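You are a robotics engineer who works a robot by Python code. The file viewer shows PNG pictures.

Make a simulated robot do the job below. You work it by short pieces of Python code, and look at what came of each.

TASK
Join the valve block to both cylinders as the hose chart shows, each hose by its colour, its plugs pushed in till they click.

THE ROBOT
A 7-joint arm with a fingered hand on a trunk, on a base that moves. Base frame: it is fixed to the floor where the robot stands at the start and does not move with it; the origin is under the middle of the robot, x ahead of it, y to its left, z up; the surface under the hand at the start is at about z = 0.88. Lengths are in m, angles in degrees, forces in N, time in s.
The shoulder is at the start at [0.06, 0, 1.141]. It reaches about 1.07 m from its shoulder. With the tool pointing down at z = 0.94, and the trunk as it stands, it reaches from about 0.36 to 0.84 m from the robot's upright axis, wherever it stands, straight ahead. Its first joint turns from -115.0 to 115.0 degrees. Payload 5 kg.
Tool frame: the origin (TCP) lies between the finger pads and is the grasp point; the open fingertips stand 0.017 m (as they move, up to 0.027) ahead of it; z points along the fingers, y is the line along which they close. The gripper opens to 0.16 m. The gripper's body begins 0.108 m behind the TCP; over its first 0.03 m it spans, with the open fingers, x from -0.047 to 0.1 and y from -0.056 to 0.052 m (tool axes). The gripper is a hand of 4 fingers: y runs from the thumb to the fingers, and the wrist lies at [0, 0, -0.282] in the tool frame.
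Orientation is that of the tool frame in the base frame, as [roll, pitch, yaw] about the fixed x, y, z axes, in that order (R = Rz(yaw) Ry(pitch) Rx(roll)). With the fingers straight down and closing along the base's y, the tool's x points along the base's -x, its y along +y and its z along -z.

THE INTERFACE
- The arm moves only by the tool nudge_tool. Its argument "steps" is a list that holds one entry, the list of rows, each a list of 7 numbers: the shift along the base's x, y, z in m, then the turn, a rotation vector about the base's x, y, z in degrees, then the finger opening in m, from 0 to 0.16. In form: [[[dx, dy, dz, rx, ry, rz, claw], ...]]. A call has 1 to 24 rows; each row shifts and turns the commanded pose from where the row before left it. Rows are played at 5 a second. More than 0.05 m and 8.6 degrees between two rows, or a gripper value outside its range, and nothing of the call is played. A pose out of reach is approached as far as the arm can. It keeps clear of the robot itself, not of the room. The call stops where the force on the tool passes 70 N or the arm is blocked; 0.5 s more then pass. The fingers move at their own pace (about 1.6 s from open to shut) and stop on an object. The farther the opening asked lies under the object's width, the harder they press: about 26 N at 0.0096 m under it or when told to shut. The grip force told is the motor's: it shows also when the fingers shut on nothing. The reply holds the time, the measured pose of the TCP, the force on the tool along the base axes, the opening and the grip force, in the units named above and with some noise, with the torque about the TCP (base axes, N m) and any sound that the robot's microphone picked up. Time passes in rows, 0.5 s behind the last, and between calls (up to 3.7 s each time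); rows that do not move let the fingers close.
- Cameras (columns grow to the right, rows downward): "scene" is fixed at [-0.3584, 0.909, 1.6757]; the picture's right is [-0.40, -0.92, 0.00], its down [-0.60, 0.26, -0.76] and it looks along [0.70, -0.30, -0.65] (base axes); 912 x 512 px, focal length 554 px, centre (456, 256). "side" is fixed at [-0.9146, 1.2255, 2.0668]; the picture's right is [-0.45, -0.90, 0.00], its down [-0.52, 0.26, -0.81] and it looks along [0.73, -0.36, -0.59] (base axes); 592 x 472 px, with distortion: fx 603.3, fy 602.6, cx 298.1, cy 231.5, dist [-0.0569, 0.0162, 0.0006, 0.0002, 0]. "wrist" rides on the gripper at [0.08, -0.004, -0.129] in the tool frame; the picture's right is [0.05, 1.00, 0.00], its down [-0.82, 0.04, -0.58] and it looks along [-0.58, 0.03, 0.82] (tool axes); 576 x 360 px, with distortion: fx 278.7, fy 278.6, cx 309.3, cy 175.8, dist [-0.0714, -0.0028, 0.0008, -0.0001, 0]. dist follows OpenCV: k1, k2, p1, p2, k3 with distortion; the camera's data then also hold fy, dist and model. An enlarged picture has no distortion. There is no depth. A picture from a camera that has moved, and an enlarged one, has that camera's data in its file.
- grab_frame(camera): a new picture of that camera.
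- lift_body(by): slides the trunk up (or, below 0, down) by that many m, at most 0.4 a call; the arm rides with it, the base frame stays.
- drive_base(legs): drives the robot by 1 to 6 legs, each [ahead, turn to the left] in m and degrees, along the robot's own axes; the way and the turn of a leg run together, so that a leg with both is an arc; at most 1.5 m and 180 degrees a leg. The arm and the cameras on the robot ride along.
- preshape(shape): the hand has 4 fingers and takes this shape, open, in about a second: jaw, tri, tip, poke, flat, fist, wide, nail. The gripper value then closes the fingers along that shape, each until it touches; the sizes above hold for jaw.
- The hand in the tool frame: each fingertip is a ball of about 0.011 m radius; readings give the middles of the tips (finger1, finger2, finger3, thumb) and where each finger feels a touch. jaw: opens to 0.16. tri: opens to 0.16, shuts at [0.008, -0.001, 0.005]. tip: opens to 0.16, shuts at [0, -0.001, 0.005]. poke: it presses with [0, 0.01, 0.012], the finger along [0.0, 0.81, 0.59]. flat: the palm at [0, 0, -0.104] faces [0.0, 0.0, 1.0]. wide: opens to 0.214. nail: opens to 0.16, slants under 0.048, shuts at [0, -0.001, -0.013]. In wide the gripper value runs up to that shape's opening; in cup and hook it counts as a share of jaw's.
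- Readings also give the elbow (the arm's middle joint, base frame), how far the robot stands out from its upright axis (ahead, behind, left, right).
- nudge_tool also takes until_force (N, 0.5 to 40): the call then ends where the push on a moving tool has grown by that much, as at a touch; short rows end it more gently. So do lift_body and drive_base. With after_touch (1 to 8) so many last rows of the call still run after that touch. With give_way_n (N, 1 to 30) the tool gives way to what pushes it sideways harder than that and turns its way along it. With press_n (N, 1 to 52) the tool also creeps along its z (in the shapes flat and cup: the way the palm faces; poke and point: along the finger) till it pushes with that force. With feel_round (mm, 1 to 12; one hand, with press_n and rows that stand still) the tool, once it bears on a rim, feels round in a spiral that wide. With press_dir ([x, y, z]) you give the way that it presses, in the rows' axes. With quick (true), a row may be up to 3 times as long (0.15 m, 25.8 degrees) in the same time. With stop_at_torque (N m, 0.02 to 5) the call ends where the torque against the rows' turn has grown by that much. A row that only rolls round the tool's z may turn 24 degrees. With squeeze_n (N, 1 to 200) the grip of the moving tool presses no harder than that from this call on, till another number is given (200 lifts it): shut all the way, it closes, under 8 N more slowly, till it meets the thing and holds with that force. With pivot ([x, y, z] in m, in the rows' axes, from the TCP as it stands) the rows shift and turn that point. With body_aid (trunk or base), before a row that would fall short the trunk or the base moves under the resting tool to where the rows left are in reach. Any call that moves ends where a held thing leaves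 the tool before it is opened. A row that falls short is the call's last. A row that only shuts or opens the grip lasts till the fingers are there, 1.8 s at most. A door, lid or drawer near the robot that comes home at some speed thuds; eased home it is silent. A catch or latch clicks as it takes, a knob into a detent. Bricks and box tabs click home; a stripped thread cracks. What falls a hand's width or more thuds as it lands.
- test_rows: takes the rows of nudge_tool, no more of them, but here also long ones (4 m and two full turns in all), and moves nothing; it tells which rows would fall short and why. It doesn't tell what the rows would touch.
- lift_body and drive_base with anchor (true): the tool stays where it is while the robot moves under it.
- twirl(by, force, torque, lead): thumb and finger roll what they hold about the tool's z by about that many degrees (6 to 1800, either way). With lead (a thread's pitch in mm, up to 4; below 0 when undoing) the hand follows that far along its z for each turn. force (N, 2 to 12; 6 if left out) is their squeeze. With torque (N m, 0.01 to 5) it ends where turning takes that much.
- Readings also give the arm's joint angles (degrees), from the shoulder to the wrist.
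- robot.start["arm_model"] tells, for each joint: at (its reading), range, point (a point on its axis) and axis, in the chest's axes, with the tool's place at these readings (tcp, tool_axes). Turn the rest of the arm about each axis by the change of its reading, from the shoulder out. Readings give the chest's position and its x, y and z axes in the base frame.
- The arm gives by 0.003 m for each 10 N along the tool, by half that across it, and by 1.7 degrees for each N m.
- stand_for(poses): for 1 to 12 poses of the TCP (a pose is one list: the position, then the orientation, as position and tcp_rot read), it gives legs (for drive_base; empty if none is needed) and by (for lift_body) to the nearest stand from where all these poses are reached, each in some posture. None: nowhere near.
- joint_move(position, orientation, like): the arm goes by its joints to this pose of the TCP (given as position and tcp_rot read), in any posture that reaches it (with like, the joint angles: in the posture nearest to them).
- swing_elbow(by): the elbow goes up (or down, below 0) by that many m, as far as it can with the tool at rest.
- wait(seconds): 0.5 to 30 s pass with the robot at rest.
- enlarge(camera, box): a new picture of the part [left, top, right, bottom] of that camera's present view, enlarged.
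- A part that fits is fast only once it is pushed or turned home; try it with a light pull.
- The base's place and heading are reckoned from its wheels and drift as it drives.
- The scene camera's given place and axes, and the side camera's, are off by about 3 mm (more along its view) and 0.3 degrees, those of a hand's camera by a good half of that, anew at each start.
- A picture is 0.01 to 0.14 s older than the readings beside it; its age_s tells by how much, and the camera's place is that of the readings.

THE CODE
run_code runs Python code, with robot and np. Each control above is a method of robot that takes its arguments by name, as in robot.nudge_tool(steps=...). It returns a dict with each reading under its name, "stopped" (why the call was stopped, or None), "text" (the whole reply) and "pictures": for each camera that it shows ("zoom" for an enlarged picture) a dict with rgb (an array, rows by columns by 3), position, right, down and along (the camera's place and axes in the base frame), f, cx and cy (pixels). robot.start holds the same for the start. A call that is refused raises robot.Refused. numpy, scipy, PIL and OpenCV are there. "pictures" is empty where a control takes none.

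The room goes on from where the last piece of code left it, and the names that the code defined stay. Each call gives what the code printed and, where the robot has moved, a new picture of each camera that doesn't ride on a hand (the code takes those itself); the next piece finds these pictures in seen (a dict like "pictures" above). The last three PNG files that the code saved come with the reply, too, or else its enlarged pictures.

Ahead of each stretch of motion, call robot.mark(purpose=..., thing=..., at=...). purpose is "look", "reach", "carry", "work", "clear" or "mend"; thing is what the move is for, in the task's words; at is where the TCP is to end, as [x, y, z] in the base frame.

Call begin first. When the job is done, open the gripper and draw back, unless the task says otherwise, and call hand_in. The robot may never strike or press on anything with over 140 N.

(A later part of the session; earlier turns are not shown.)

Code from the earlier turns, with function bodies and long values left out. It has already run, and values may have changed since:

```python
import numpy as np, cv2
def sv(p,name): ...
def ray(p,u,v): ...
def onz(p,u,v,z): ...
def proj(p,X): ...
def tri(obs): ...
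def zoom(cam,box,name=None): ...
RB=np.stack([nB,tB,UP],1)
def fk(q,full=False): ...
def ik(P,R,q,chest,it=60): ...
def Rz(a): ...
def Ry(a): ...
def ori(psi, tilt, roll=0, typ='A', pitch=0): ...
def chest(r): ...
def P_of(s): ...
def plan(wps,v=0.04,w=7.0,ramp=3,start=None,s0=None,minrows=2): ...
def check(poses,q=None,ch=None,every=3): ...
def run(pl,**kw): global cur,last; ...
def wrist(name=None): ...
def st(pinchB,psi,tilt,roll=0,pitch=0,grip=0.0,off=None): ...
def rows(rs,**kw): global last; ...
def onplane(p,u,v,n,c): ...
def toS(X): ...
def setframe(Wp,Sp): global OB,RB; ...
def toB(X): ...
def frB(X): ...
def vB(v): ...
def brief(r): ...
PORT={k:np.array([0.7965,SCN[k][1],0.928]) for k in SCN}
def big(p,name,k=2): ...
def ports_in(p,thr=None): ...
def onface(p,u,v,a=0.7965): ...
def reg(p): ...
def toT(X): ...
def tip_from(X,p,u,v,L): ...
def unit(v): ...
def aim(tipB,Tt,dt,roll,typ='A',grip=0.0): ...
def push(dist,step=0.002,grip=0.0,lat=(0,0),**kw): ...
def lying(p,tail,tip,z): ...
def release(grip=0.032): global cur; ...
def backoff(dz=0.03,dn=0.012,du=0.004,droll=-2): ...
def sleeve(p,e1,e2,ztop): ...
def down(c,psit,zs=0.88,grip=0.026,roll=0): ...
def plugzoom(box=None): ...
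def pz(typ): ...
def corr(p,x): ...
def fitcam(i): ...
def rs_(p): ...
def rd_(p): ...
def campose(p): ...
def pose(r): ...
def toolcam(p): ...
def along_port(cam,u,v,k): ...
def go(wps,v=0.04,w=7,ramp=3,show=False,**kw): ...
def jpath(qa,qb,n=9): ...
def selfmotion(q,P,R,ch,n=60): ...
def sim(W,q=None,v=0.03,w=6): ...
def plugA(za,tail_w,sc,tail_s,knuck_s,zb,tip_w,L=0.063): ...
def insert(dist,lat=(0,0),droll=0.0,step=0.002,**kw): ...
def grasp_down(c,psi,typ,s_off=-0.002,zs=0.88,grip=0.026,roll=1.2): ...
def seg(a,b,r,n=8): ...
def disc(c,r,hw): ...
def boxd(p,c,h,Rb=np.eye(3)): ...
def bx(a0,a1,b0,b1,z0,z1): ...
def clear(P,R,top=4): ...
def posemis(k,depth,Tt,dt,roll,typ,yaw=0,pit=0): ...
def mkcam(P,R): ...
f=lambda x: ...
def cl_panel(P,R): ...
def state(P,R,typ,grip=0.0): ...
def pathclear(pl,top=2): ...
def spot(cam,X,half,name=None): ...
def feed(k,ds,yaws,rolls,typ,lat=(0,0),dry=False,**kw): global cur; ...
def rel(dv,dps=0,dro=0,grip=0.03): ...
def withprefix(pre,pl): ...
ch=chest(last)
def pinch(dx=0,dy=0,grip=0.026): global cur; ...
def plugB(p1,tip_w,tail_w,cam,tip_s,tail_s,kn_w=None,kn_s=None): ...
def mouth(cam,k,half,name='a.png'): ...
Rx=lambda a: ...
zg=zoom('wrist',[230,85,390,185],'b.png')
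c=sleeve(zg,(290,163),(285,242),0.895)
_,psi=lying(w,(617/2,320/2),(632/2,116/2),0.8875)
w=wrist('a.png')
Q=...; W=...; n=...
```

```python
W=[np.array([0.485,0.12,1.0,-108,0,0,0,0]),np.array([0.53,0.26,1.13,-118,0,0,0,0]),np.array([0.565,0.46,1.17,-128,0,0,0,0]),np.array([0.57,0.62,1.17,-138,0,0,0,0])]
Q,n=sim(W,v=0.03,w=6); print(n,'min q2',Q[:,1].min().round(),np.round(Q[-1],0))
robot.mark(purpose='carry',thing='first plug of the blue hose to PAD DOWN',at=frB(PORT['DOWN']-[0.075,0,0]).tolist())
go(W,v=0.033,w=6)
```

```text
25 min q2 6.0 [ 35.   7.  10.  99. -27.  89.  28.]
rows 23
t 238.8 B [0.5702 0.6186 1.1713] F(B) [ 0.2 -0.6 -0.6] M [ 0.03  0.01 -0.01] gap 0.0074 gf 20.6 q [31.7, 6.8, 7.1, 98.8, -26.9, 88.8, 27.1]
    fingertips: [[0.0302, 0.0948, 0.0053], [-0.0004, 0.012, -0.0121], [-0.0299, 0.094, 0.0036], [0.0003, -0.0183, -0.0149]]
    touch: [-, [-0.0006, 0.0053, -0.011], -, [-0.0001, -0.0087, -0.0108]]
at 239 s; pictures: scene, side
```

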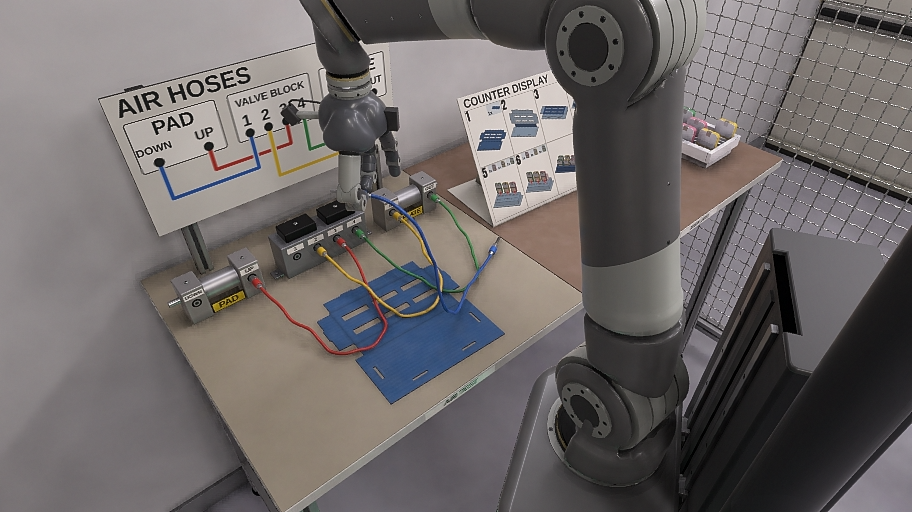

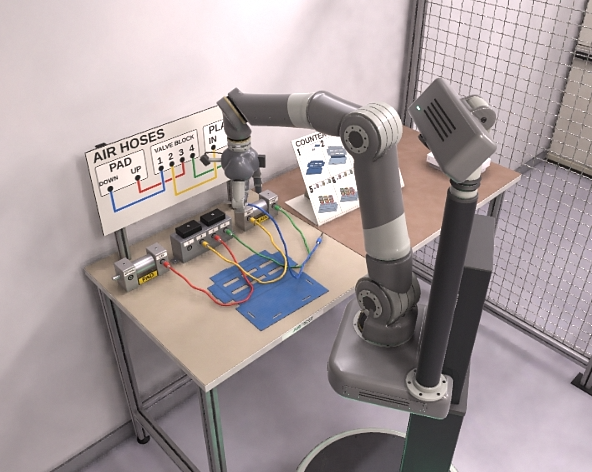

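```python
S1=rs_(seen['scene']);D1=rd_(seen['side'])
for nm,a,b in [('plug',(494,250),(319,241)),('tip',(500,238),(322,232)),('bend',(455,313),(295,279))]:
    X,e=tri([(S1,*a),(D1,*b)]);print(nm,toB(X),np.round(e,4),'on bench',toB(onz(S1,*a,0.886)))
for nm,a in [('green apex',(470,290)),('yellow apex',(415,316)),('red apex',(362,351)),('red l',(335,352)),('card FL',(391,403)),('card FR',(504,335)),('card L',(356,360)),('card L2',(317,323))]: print(nm,toB(onz(S1,*a,0.884)))
zz_=zoom('scene',[330,190,560,400],'a.png')
```

```text
plug [0.5944 0.2937 0.8762] [0.0009 0.0009] on bench [0.5854 0.3014 0.886 ]
tip [0.5722 0.3019 0.9288] [0.0023 0.0023] on bench [0.6077 0.2619 0.886 ]
bend [0.4929 0.495  0.8913] [0.0022 0.0022] on bench [0.4946 0.4909 0.886 ]
green apex [0.5257 0.4246 0.884 ]
yellow apex [0.5402 0.5544 0.884 ]
red apex [0.5327 0.6811 0.884 ]
red l [0.5625 0.72   0.884 ]
card FL [0.4069 0.7049 0.884 ]
card FR [0.3932 0.4556 0.884 ]
card L [0.5221 0.7007 0.884 ]
card L2 [0.6469 0.7096 0.884 ]
at 239 s; pictures: a.png
```

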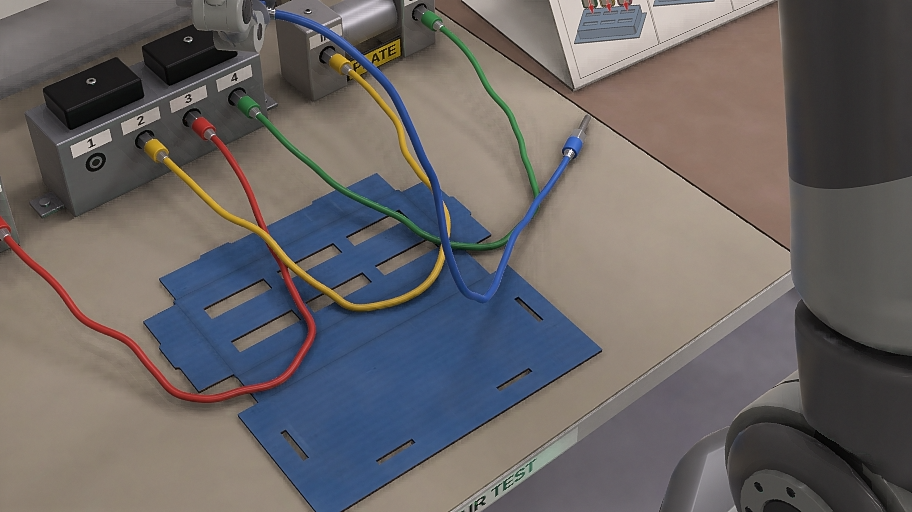

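```python
W=[np.array([0.55,0.73,1.175,-163,0,4,0,0]),np.array([0.55,0.85,1.17,-180,0,14,0,0])]
Q,n=sim(W,v=0.03,w=6); print(n,'min q2',Q[:,1].min().round(),np.round(Q[::2],0),np.round(Q[-1],0))
go(W,v=0.03,w=5)
zz_=zoom('scene',[260,200,520,430],'a.png')
```

```text
11 min q2 5.0 [[ 31.   6.   7.  99. -27.  89.  30.]
 [ 28.   5.   9. 100. -28.  89.  44.]
 [ 23.   6.  12.  99. -31.  89.  63.]
 [ 16.  10.  14.  95. -36.  93.  81.]
 [  9.  17.  16.  87. -45. 100.  95.]
 [  5.  21.  16.  82. -50. 106.  99.]] [  5.  21.  16.  82. -50. 106.  99.]
rows 12
t 241.9 B [0.5518 0.8517 1.169 ] F(B) [ 0.2 -0.6 -0.6] M [-0.   -0.04 -0.01] gap 0.0074 gf 19.2 q [6.0, 21.4, 17.7, 81.6, -50.7, 106.0, 100.1]
    fingertips: [[0.0302, 0.0948, 0.0053], [-0.0004, 0.012, -0.0121], [-0.0299, 0.094, 0.0036], [0.0003, -0.0183, -0.0149]]
    touch: [-, [-0.0003, 0.0049, -0.0115], -, [0.0005, -0.0096, -0.0116]]
at 242 s; pictures: scene, side, a.png
```

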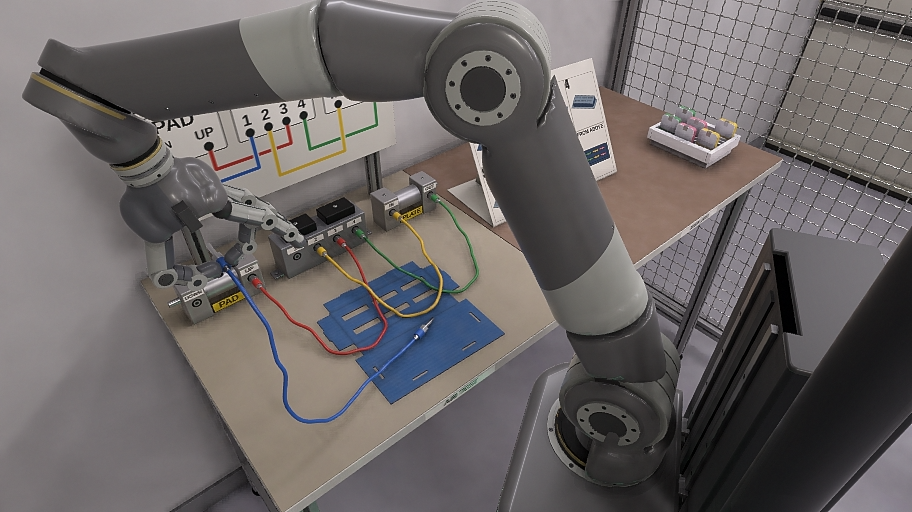

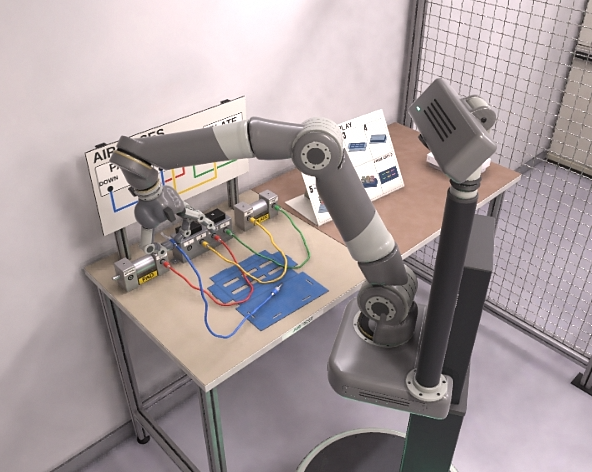

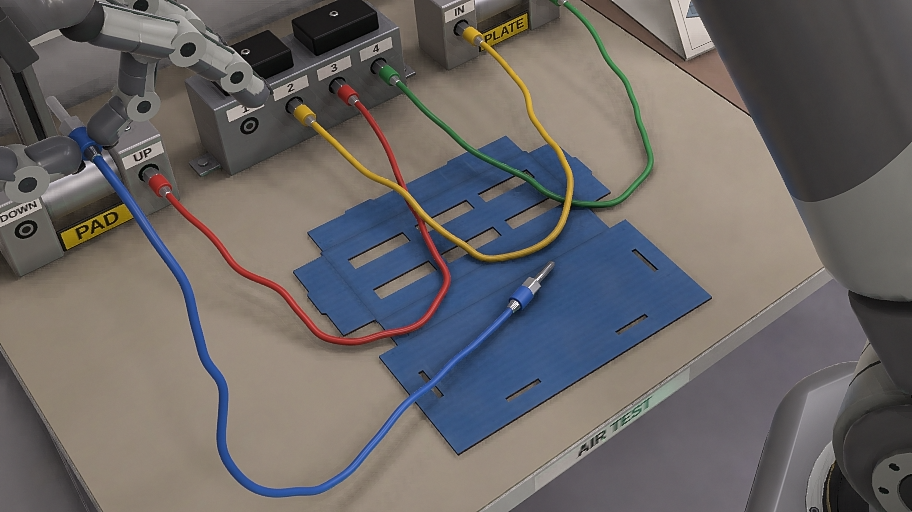

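```python
go([np.array([0.585,0.825,1.04,-180,0,28,0,0])],v=0.025,w=4,ramp=2)
last=robot.drive_base(legs=[[0.075,0]]);print(last['text'])
```

```text
rows 7
t 243.8 B [0.5843 0.8243 1.0384] F(B) [-1.1 -0.8 -0.3] M [ 0.    0.   -0.01] gap 0.0074 gf 20.2 q [2.2, 34.8, 14.4, 84.2, -59.8, 99.9, 109.7]
    fingertips: [[0.0302, 0.0948, 0.0053], [-0.0004, 0.012, -0.0121], [-0.0299, 0.094, 0.0036], [0.0003, -0.0183, -0.0149]]
    touch: [-, [0.0001, 0.0052, -0.0103], -, [0.0, -0.0091, -0.0113]]
clock: 245.1
position: [0.357, 1.0078, 1.0394]
tcp_rot: [152.0, 0.0, 17.2]
ft_force: [0.6, -0.6, -0.5]
moment: [0.0, 0.02, -0.02]
finger_gap: 0.0074
finger_force: 19.8
shape: nail
fingertips: [[0.0302, 0.0948, 0.0053], [-0.0004, 0.012, -0.0121], [-0.0299, 0.094, 0.0036], [0.0003, -0.0183, -0.0149]]
touch: [-, [-0.0005, 0.005, -0.0112], -, [0.0005, -0.0092, -0.012]]
joint angles: [2.2, 34.7, 14.5, 84.3, -59.8, 99.9, 109.7]
elbow: [0.1369, 0.8141, 1.4398]
trunk travel left (down, up): [-0.751, 0.239]
robot x, y, heading: [-0.0731, 0.584, 47.4]
stands out: [0.736, 0.302, 0.345, 0.345]
chest position: [-0.0721, 0.5846, 1.1406]
chest axes: [[0.6755, 0.7374, -0.0008], [-0.7374, 0.6755, -0.0001], [0.0005, 0.0007, 1.0]]
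at 245 s; pictures: scene, side
```

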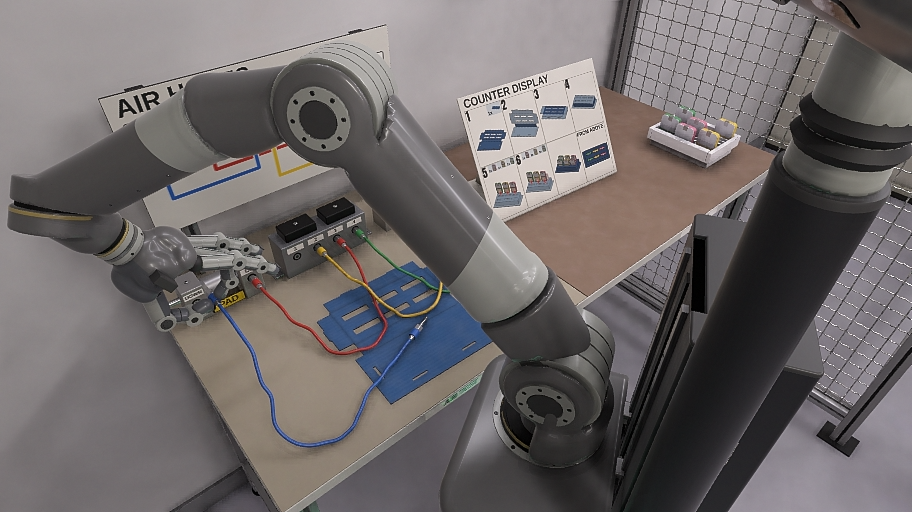

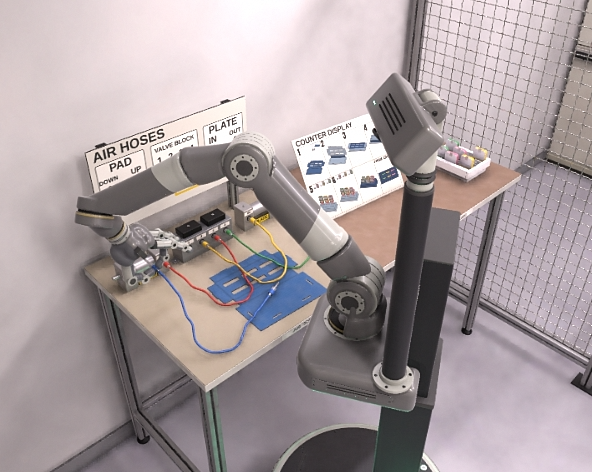

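```python
ch=(ch[0]+ch[1][:,0]*0.075,ch[1]);print(ch[0])
Tt,dt=np.array([0.0525,-0.0015,-0.010]),unit(np.array([1,0.0,0.0]))
sA=aim(PORT['DOWN']+[-0.028,0,0.001],Tt,dt,37.5,'B')
W=[sA+np.array([-0.025,0,0.03,0,0,-2,0,0]),sA]
Q,n=sim(W+[aim(PORT['DOWN']+[0.036,0,0],Tt,dt,37.5,'B')]); print(n,np.round(Q[::2],0),np.round(Q[-1]))
pl=plan(W,v=0.022,w=4)
for p,R_ in pl[2][::2]: print(np.round(toB(p),3),clear(p,R_,2))
go(W,v=0.022,w=4)
p1=zoom('wrist',[192,55,432,205]);big(p1,'a.png')
P,R=pose(last)
ps=spot('scene',P+R@[0.025,0,-0.01],36,'b.png');pd=spot('side',P+R@[0.025,0,-0.01],22,'c.png')
```

```text
[-0.0721  0.5852  1.1398]
9 [[  2.  36.  14.  84. -60. 100. 110.]
 [ -0.  43.  12.  79. -64. 100. 111.]
 [ -2.  52.  10.  72. -67. 102. 111.]
 [ -2.  61.   7.  58. -69. 107. 103.]
 [ -2.  66.   5.  48. -71. 111.  96.]] [ -2.  66.   5.  48. -71. 111.  96.]
[0.651 0.861 1.033] [(138.9, 'f1', 'plugUP'), (141.1, 'th', 'table')]
[0.663 0.863 1.003] [(108.9, 'th', 'table'), (111.3, 'f1', 'plugUP')]
[0.681 0.865 0.969] [(72.5, 'th', 'table'), (79.2, 'f1', 'plugUP')]
[0.703 0.865 0.937] [(39.0, 'th', 'table'), (51.2, 'f1', 'plugUP')]
[0.716 0.865 0.923] [(24.0, 'th', 'table'), (39.6, 'f1', 'plugUP')]
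rows 9
t 247.2 B [0.7161 0.8639 0.9234] F(B) [0.4 0.5 0. ] M [-0.04  0.02 -0.04] gap 0.0074 gf 19.5 q [-3.0, 55.8, 7.4, 67.3, -66.3, 102.2, 108.7]
    fingertips: [[0.0302, 0.0948, 0.0053], [-0.0004, 0.012, -0.0121], [-0.0299, 0.094, 0.0036], [0.0003, -0.0183, -0.0149]]
    touch: [-, [-0.0001, 0.0049, -0.011], -, [0.0, -0.0092, -0.011]]
at 247 s; pictures: scene, side, a.png, b.png, c.png
```

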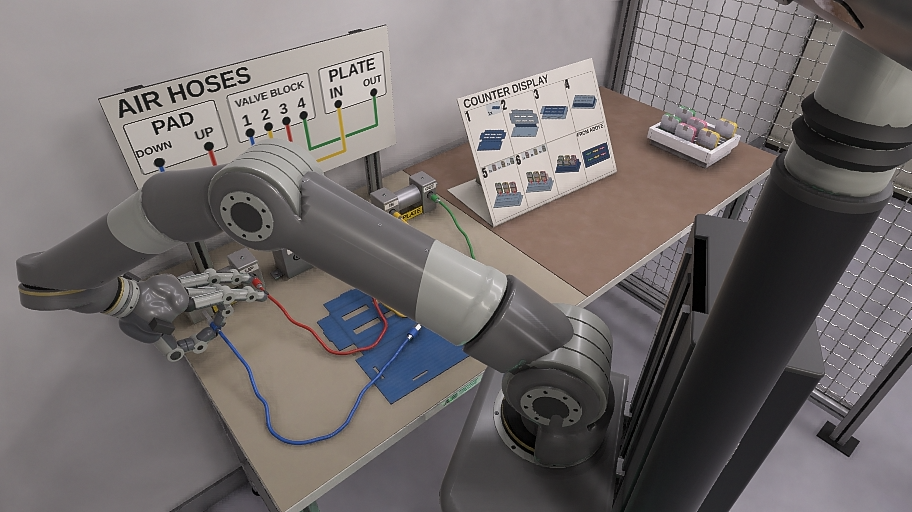

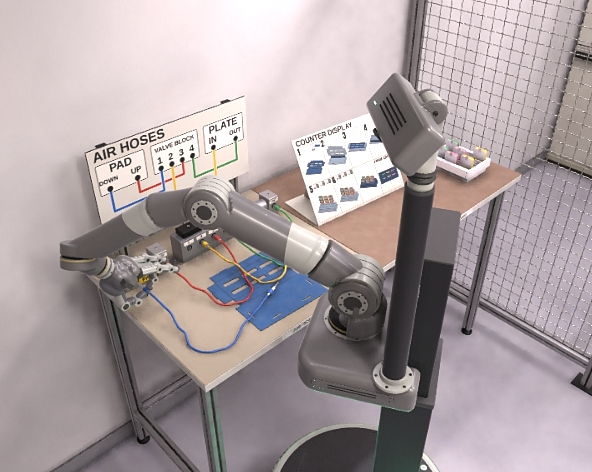

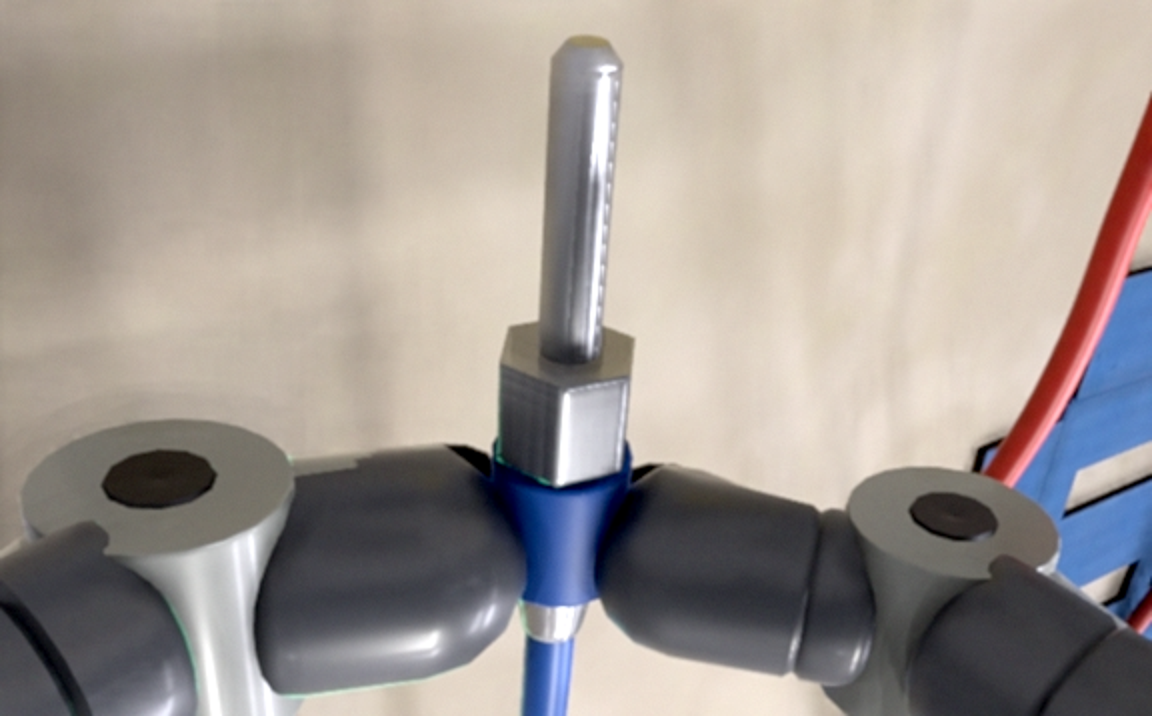

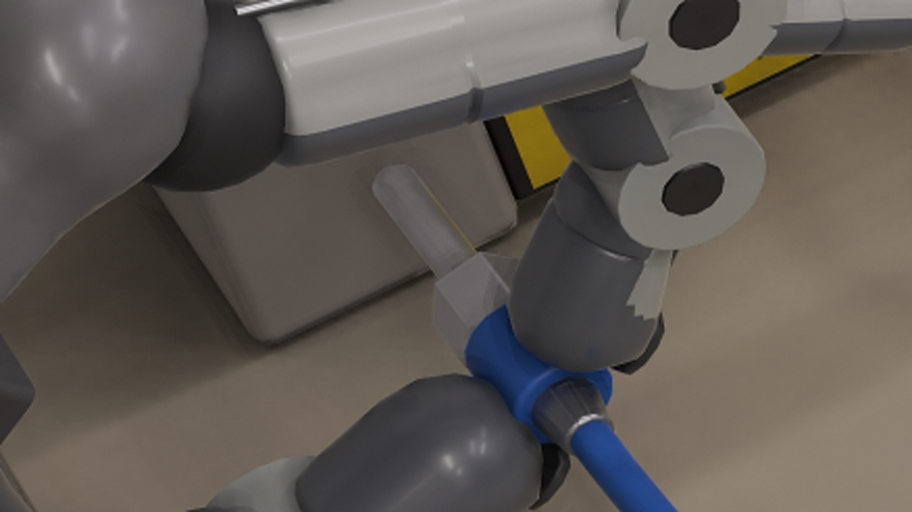

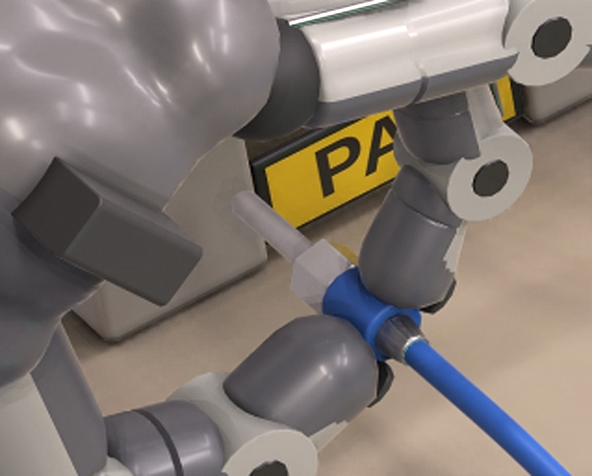

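```python
print(plugB(p1,(587,43),(550,628),ps,(389,176),(589,432)))
print(plugB(p1,(587,43),(550,628),pd,(239,199),(414,349)))
for a,b in [((389,176),(239,199)),((589,432),(414,349))]:
    X,e=tri([(ps,*a),(pd,*b)]);print(toT(X),e)
tc=toolcam(p1)
for zt in (-0.010,-0.012,-0.014): print(onplane(tc,587/2,43/2,[0,0,1],zt))
print(onplane(tc,550/2,628/2,[0,0,1],-0.010))
```

```text
tip [ 0.0523 -0.0013 -0.0078] tail [-0.0148 -0.0006 -0.005 ] [0.001 0.   ] len 0.0672 dir [ 0.9991 -0.0103 -0.0417]
(array([ 0.0523, -0.0013, -0.0078]), array([ 0.9991, -0.0103, -0.0417]))
tip [ 0.0524 -0.0008 -0.0069] tail [-0.0149 -0.0004 -0.0049] [0.0004 0.0002] len 0.0673 dir [ 0.9995 -0.006  -0.0303]
(array([ 0.0524, -0.0008, -0.0069]), array([ 0.9995, -0.006 , -0.0303]))
[ 0.048  -0.0004 -0.011 ] [7.988658714361682e-05, 7.988658714369316e-05]
[-0.0164  0.0001 -0.0064] [2.829141030153782e-05, 2.8291410301366512e-05]
[ 0.0532 -0.0004 -0.01  ]
[ 0.0536 -0.0005 -0.012 ]
[ 0.0541 -0.0005 -0.014 ]
[-0.011  -0.0007 -0.01  ]
at 247 s; pictures: none, as the robot has not moved
```

```python
plugB(p1,(587,43),(550,628),ps,(389,176),(589,432),(953,515),(693,188))
plugB(p1,(587,43),(550,628),pd,(239,199),(414,349),(953,515),(490,177))
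K=onplane(tc,953/2,515/2,[1,0,0],0.0131)*[-1,1,1];X,e=tri([(ps,693,188),(pd,490,177)]);print(vB(X-(P+R@K)),e)
w=wrist('a.png')
zs_=spot('scene',frB([0.62,0.72,0.882]),50,'b.png')
```

```text
tip [ 0.0523 -0.0013 -0.0078] tail [-0.0148 -0.0006 -0.005 ] [0.001 0.   ] len 0.0672 dir [ 0.9991 -0.0103 -0.0417]
hand offset [-0.0021 -0.0031 -0.0018]
tip [ 0.0524 -0.0008 -0.0069] tail [-0.0149 -0.0004 -0.0049] [0.0004 0.0002] len 0.0673 dir [ 0.9995 -0.006  -0.0303]
hand offset [-0.0025 -0.0027 -0.0012]
[-0.0017 -0.0031 -0.002 ] [8.535131902516317e-05, 8.5351319025236e-05]
at 247 s; pictures: a.png, b.png
```

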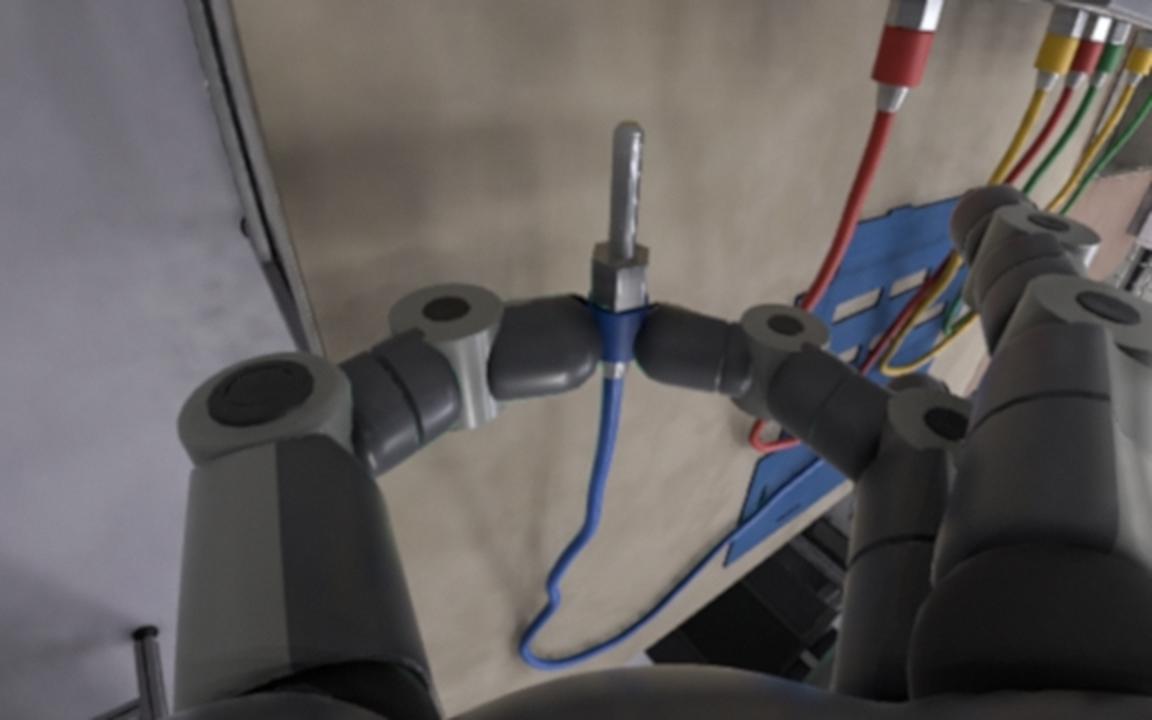

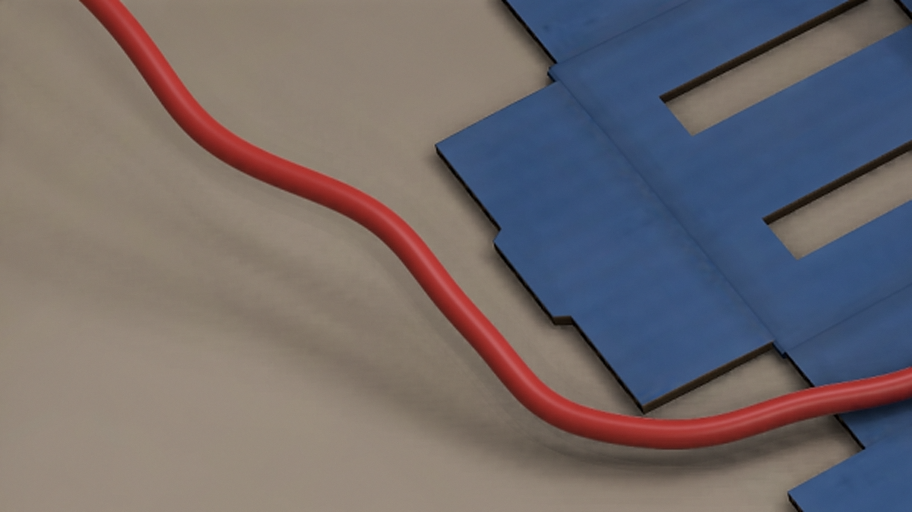

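```python
Xc=onz(zs_,436,146,0.882);print('card corner scene',toB(Xc),'wrist',toB(onz(p1,977/2,445/2,0.882)))
o,d=ray(p1,977/2,445/2);print('wrist ray misses by',vB(Xc-(o+d*((Xc-o)@d))),'ray',vB(d))
zr=zoom('wrist',[410,0,490,70],'a.png');print(zr['rgb'].shape)
for dd in (-0.012,-0.028,-0.0355): print(dd,proj(zr,frB(PORT['UP']+[dd,0,0])))
```

```text
card corner scene [0.6514 0.7078 0.882 ] wrist [0.6575 0.7108 0.882 ]
wrist ray misses by [-0.0039  0.0009  0.0023] ray [-0.452  -0.7637 -0.4609]
(358, 576, 3)
-0.012 [293.5758 115.6963]
-0.028 [252.1446 248.2231]
-0.0355 [234.2292 305.5295]
at 247 s; pictures: a.png
```

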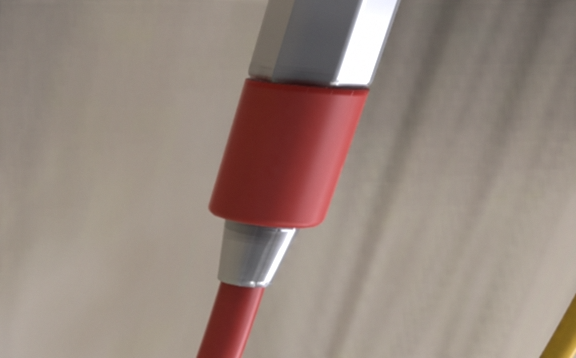

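```python
OFF=np.array([-0.0036,-0.003,-0.0006])
p1o=dict(p1);p1o['position']=np.array(p1['position'])+RB@OFF
res=[]
for cam,tp,tl in [(ps,(389,176),(589,432)),(pd,(239,199),(414,349))]:
    T_,e1=tri([(p1o,587/2,43/2),(cam,*tp)]);X_,e2_=tri([(p1o,550/2,628/2),(cam,*tl)])
    T_=toT(T_-RB@OFF);X_=toT(X_-RB@OFF);print(T_,X_,np.linalg.norm(T_-X_),unit(T_-X_),e1[0],e2_[0]);res.append((T_,unit(T_-X_)))
Tt=np.mean([r_[0] for r_ in res],0);dt=unit(np.mean([r_[1] for r_ in res],0));print(Tt,dt)
s=aim(PORT['DOWN']+[0.032,0,0],Tt,dt,37.5,'B');print(clear(*P_of(s),4))
```

```text
[ 0.0532 -0.0018 -0.0123] [-0.0125 -0.0013 -0.0084] 0.06581448964690058 [ 0.9982 -0.0066 -0.0589] 0.0013550866289074098 0.0006980420314139439
[ 0.0534 -0.0016 -0.0118] [-0.0124 -0.0013 -0.0083] 0.06588775991755946 [ 0.9986 -0.0044 -0.0532] 0.0011351669987908336 0.000655262998762275
[ 0.0533 -0.0017 -0.0121] [ 0.9984 -0.0055 -0.056 ]
[(4.4, 'f1', 'UP'), (8.1, 'th', 'DOWN'), (8.3, 'f2', 'DOWN'), (11.3, 'f1', 'barrel2')]
at 247 s; pictures: none, as the robot has not moved
```

```python
Tt=np.array([0.0533,-0.0012,-0.0118]);dt=unit(np.array([1,-0.005,-0.05]))
s=aim(PORT['DOWN']-[0.005,0,0]-OFF,Tt,dt,38,'B')
robot.mark(purpose='carry',thing='first plug of the blue hose to PAD DOWN',at=frB(s[:3]).tolist())
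go([s],v=0.009,w=2.5,ramp=2)
P,R=pose(last);print('true tip est',toB(P+R@Tt)+OFF-PORT['DOWN'])
pm=mouth('side','DOWN',18,'a.png'); pm2=mouth('scene','DOWN',28,'b.png')
p2=zoom('wrist',[192,15,432,165]);big(p2,'c.png')
```

```text
rows 4
t 248.4 B [0.74   0.8676 0.9225] F(B) [ 0.9 -0.4 -0.6] M [ 0.01 -0.03 -0.01] gap 0.0074 gf 19.9 q [-3.7, 61.8, 4.6, 55.5, -67.6, 110.2, 100.2]
    fingertips: [[0.0302, 0.0948, 0.0053], [-0.0004, 0.012, -0.0121], [-0.0299, 0.094, 0.0036], [0.0003, -0.0183, -0.0149]]
    touch: [-, [-0.0004, 0.0044, -0.0111], -, [-0.0003, -0.0087, -0.0111]]
true tip est [-0.0063 -0.0012  0.0002]
port px [550.1936 442.2965] ideal tip px [565.0689 455.7961] model tip px [547.0305 458.0546] px/mm b,z [-9.3173  4.6714] [-1.7102 -8.0766]
port px [421.3943 208.8147] ideal tip px [430.0067 221.4342] model tip px [412.8573 223.9479] px/mm b,z [-8.4437  3.9203] [-2.5831 -5.9794]
at 248 s; pictures: scene, side, a.png, b.png, c.png
```

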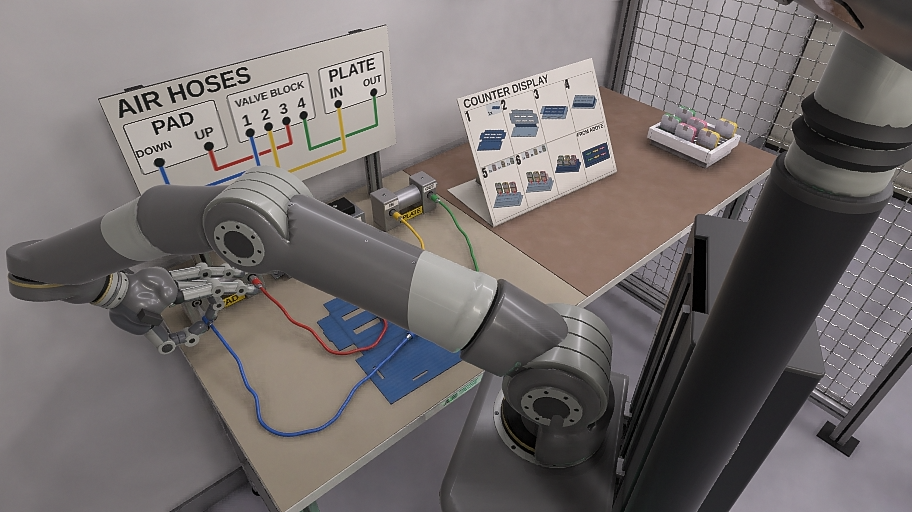

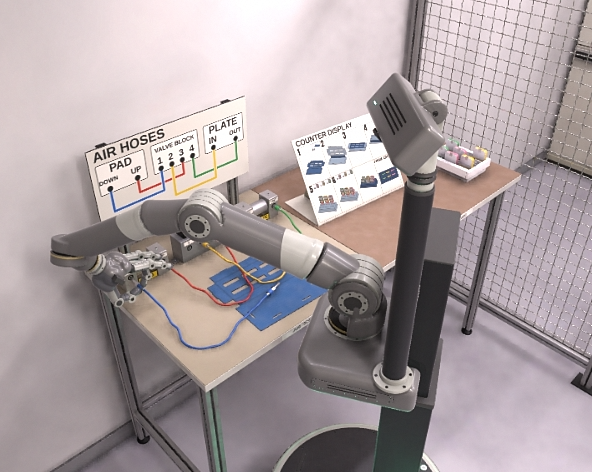

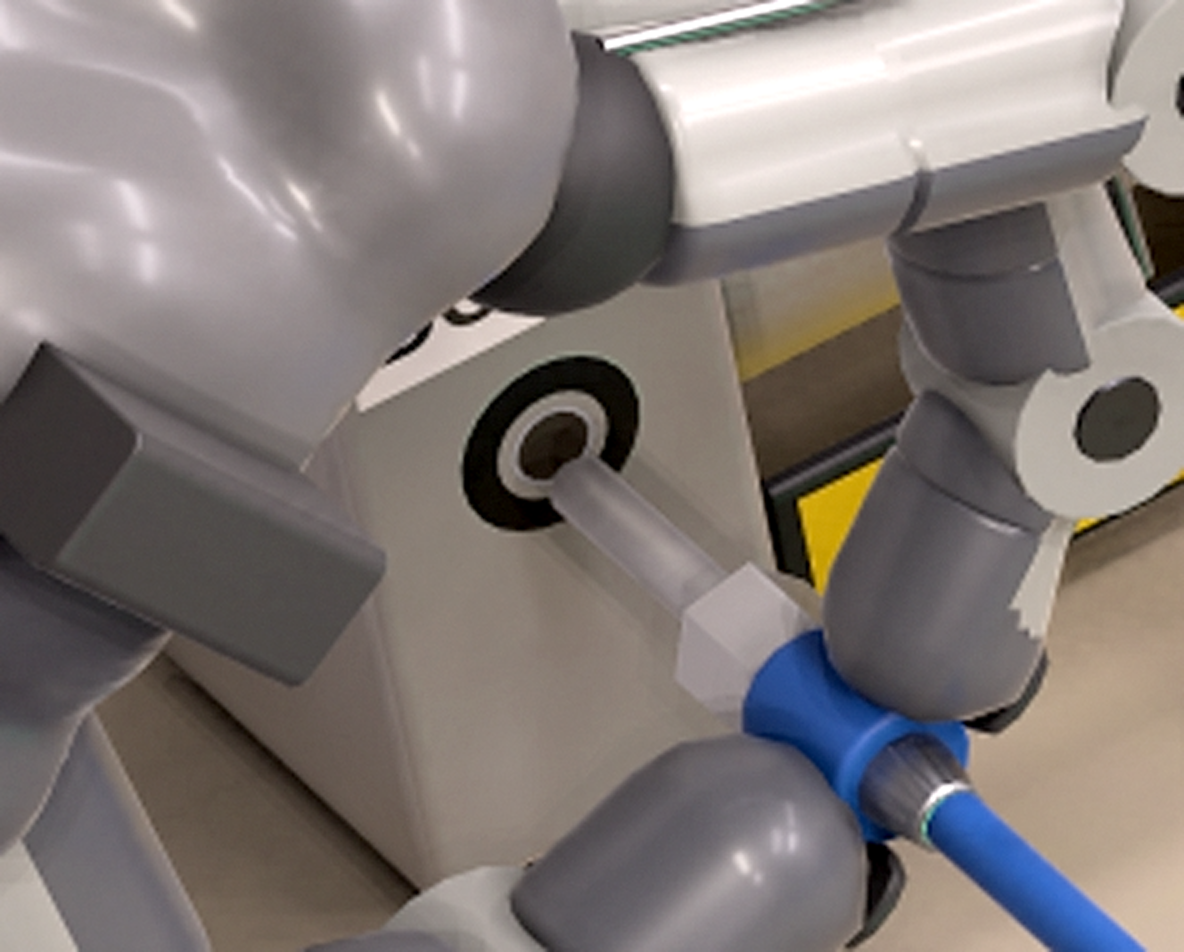

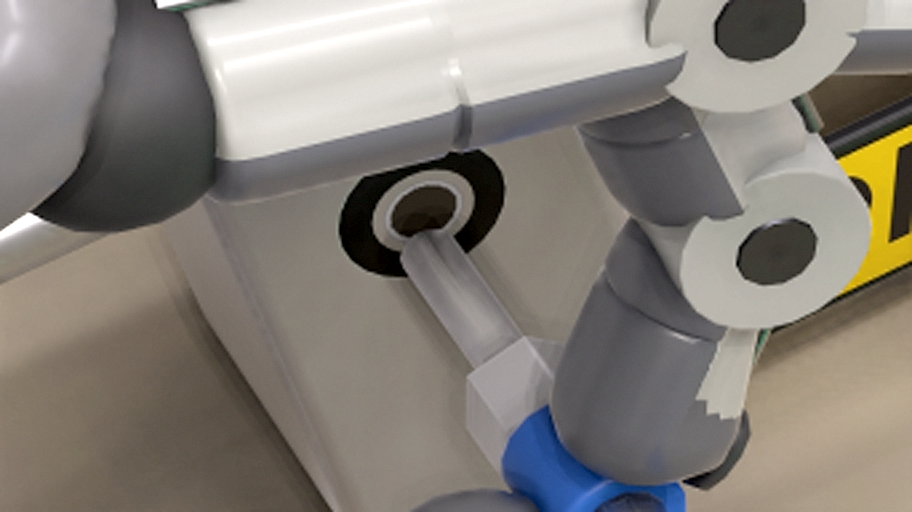

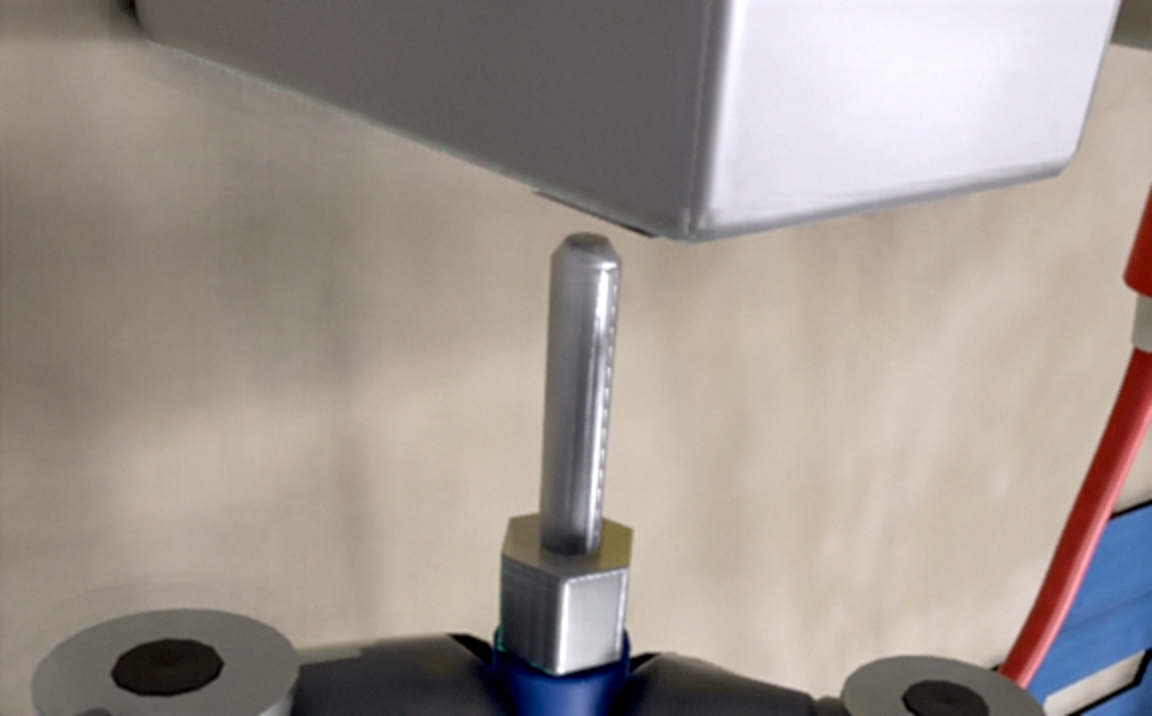

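```python
robot.mark(purpose='work',thing='blue hose plug into PAD DOWN',at=frB(toB(pose(last)[0])+[0.037,-0.002,-0.001]).tolist())
push(0.003,step=0.003,lat=(-0.0021,-0.0014))
pm=mouth('side','DOWN',14,'a.png'); pm2=mouth('scene','DOWN',22,'b.png')
p2=zoom('wrist',[250,25,370,100]);big(p2,'c.png')
```

```text
t 248.9 B [0.7436 0.8656 0.9223] F(B) [ 0.4  0.6 -0.6] M [-0.01  0.   -0.05] gap 0.0074 gf 20.5 q [-3.4, 62.3, 4.6, 54.6, -67.4, 110.5, 99.3]
    fingertips: [[0.0302, 0.0948, 0.0053], [-0.0004, 0.012, -0.0121], [-0.0299, 0.094, 0.0036], [0.0003, -0.0183, -0.0149]]
    touch: [-, [-0.0004, 0.005, -0.0116], -, [0.0002, -0.0087, -0.0112]]
    tip [0.7974 0.8721 0.9289]
port px [550.1936 426.8965] ideal tip px [545.3761 422.5245] model tip px [546.8834 420.1001] px/mm b,z [-9.3173  4.6714] [-1.7102 -8.0766]
port px [421.3943 208.8147] ideal tip px [418.6072 204.7309] model tip px [419.7799 202.8461] px/mm b,z [-8.4437  3.9203] [-2.5831 -5.9794]
at 249 s; pictures: scene, side, a.png, b.png, c.png
```

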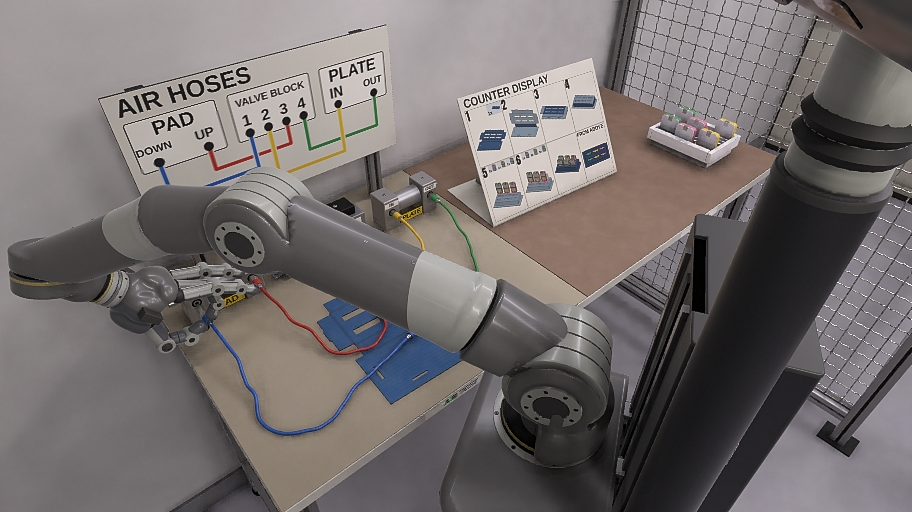

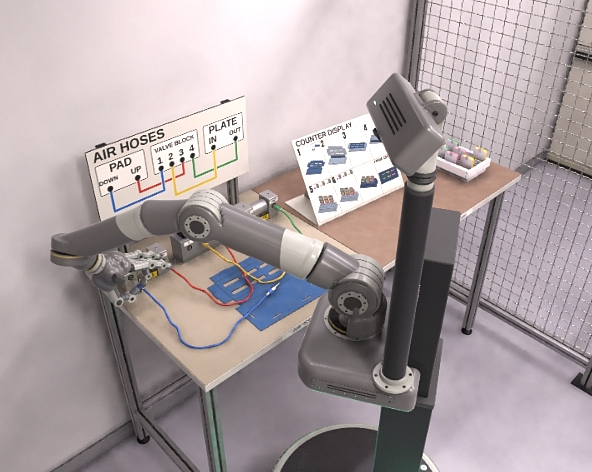

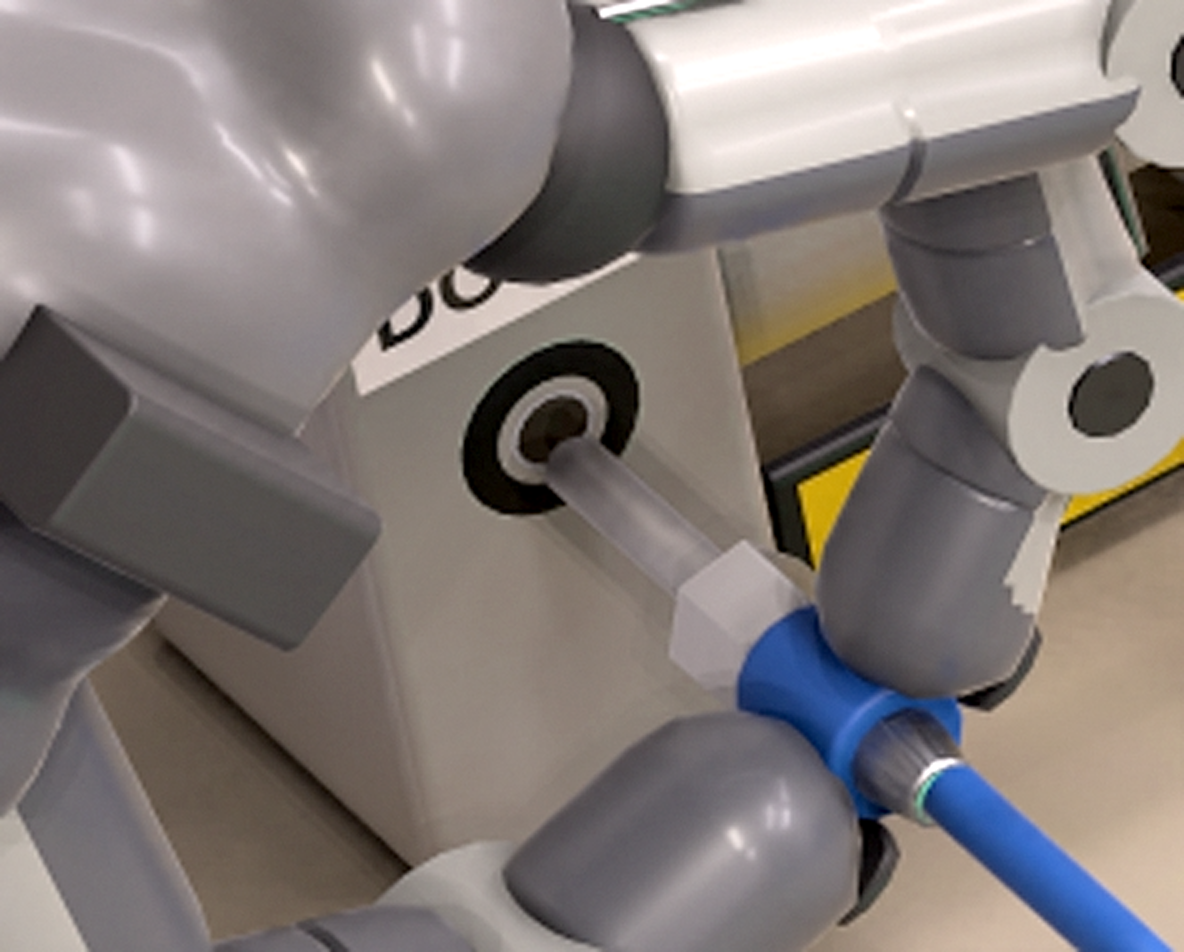

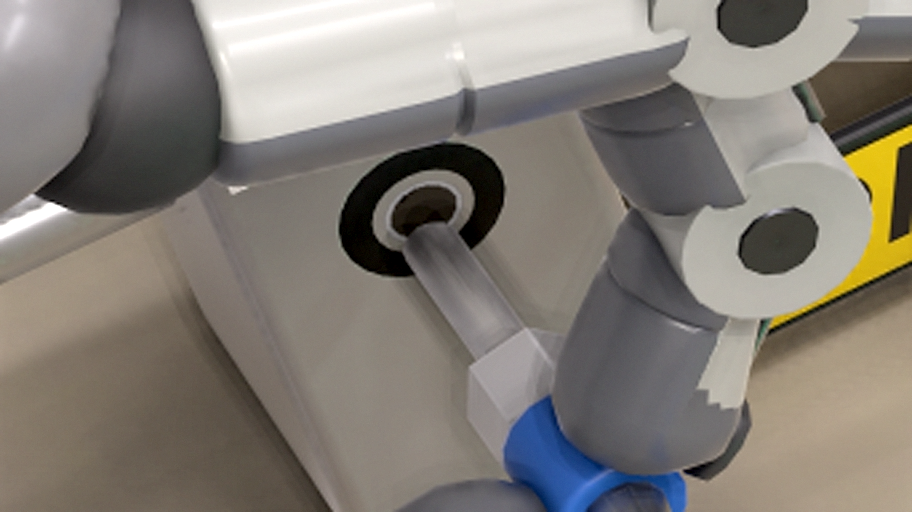

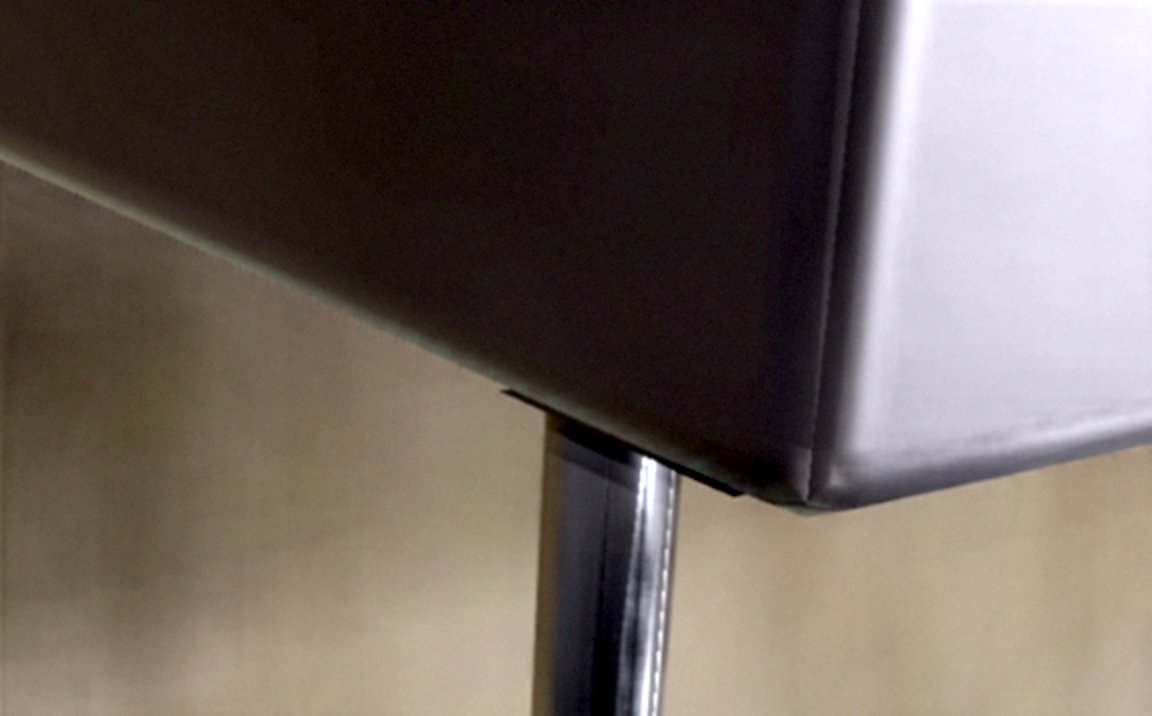

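```python
r=insert(0.040,lat=(-0.0016,-0.0009),until_force=19)
print(r['stopped'],[l for l in r['text'].split('\n') if 'heard' in l])
pm=mouth('side','DOWN',22,'a.png')
```

```text
t 253.4 B [0.7794 0.8668 0.9208] F(B) [-14.9  -0.8   4. ] M [ 0.05 -0.12  0.08] gap 0.006 gf 20.0 q [-3.4, 69.7, 1.2, 40.0, -69.3, 117.5, 89.6]
    fingertips: [[0.0302, 0.0948, 0.0053], [-0.0001, 0.0127, -0.0121], [-0.0299, 0.094, 0.0036], [0.0, -0.0172, -0.0148]]
    touch: [-, [0.0002, 0.0067, -0.0107], -, [0.0001, -0.0083, -0.0112]]
    heard: snap
    tip [0.8333 0.8732 0.9273]
None ['heard: snap']
port px [557.1365 445.8714] ideal tip px [385.066  289.7148] model tip px [380.0402 302.7855] px/mm b,z [-8.0413  4.0317] [-1.476  -6.9704]
at 253 s; pictures: scene, side, a.png
```

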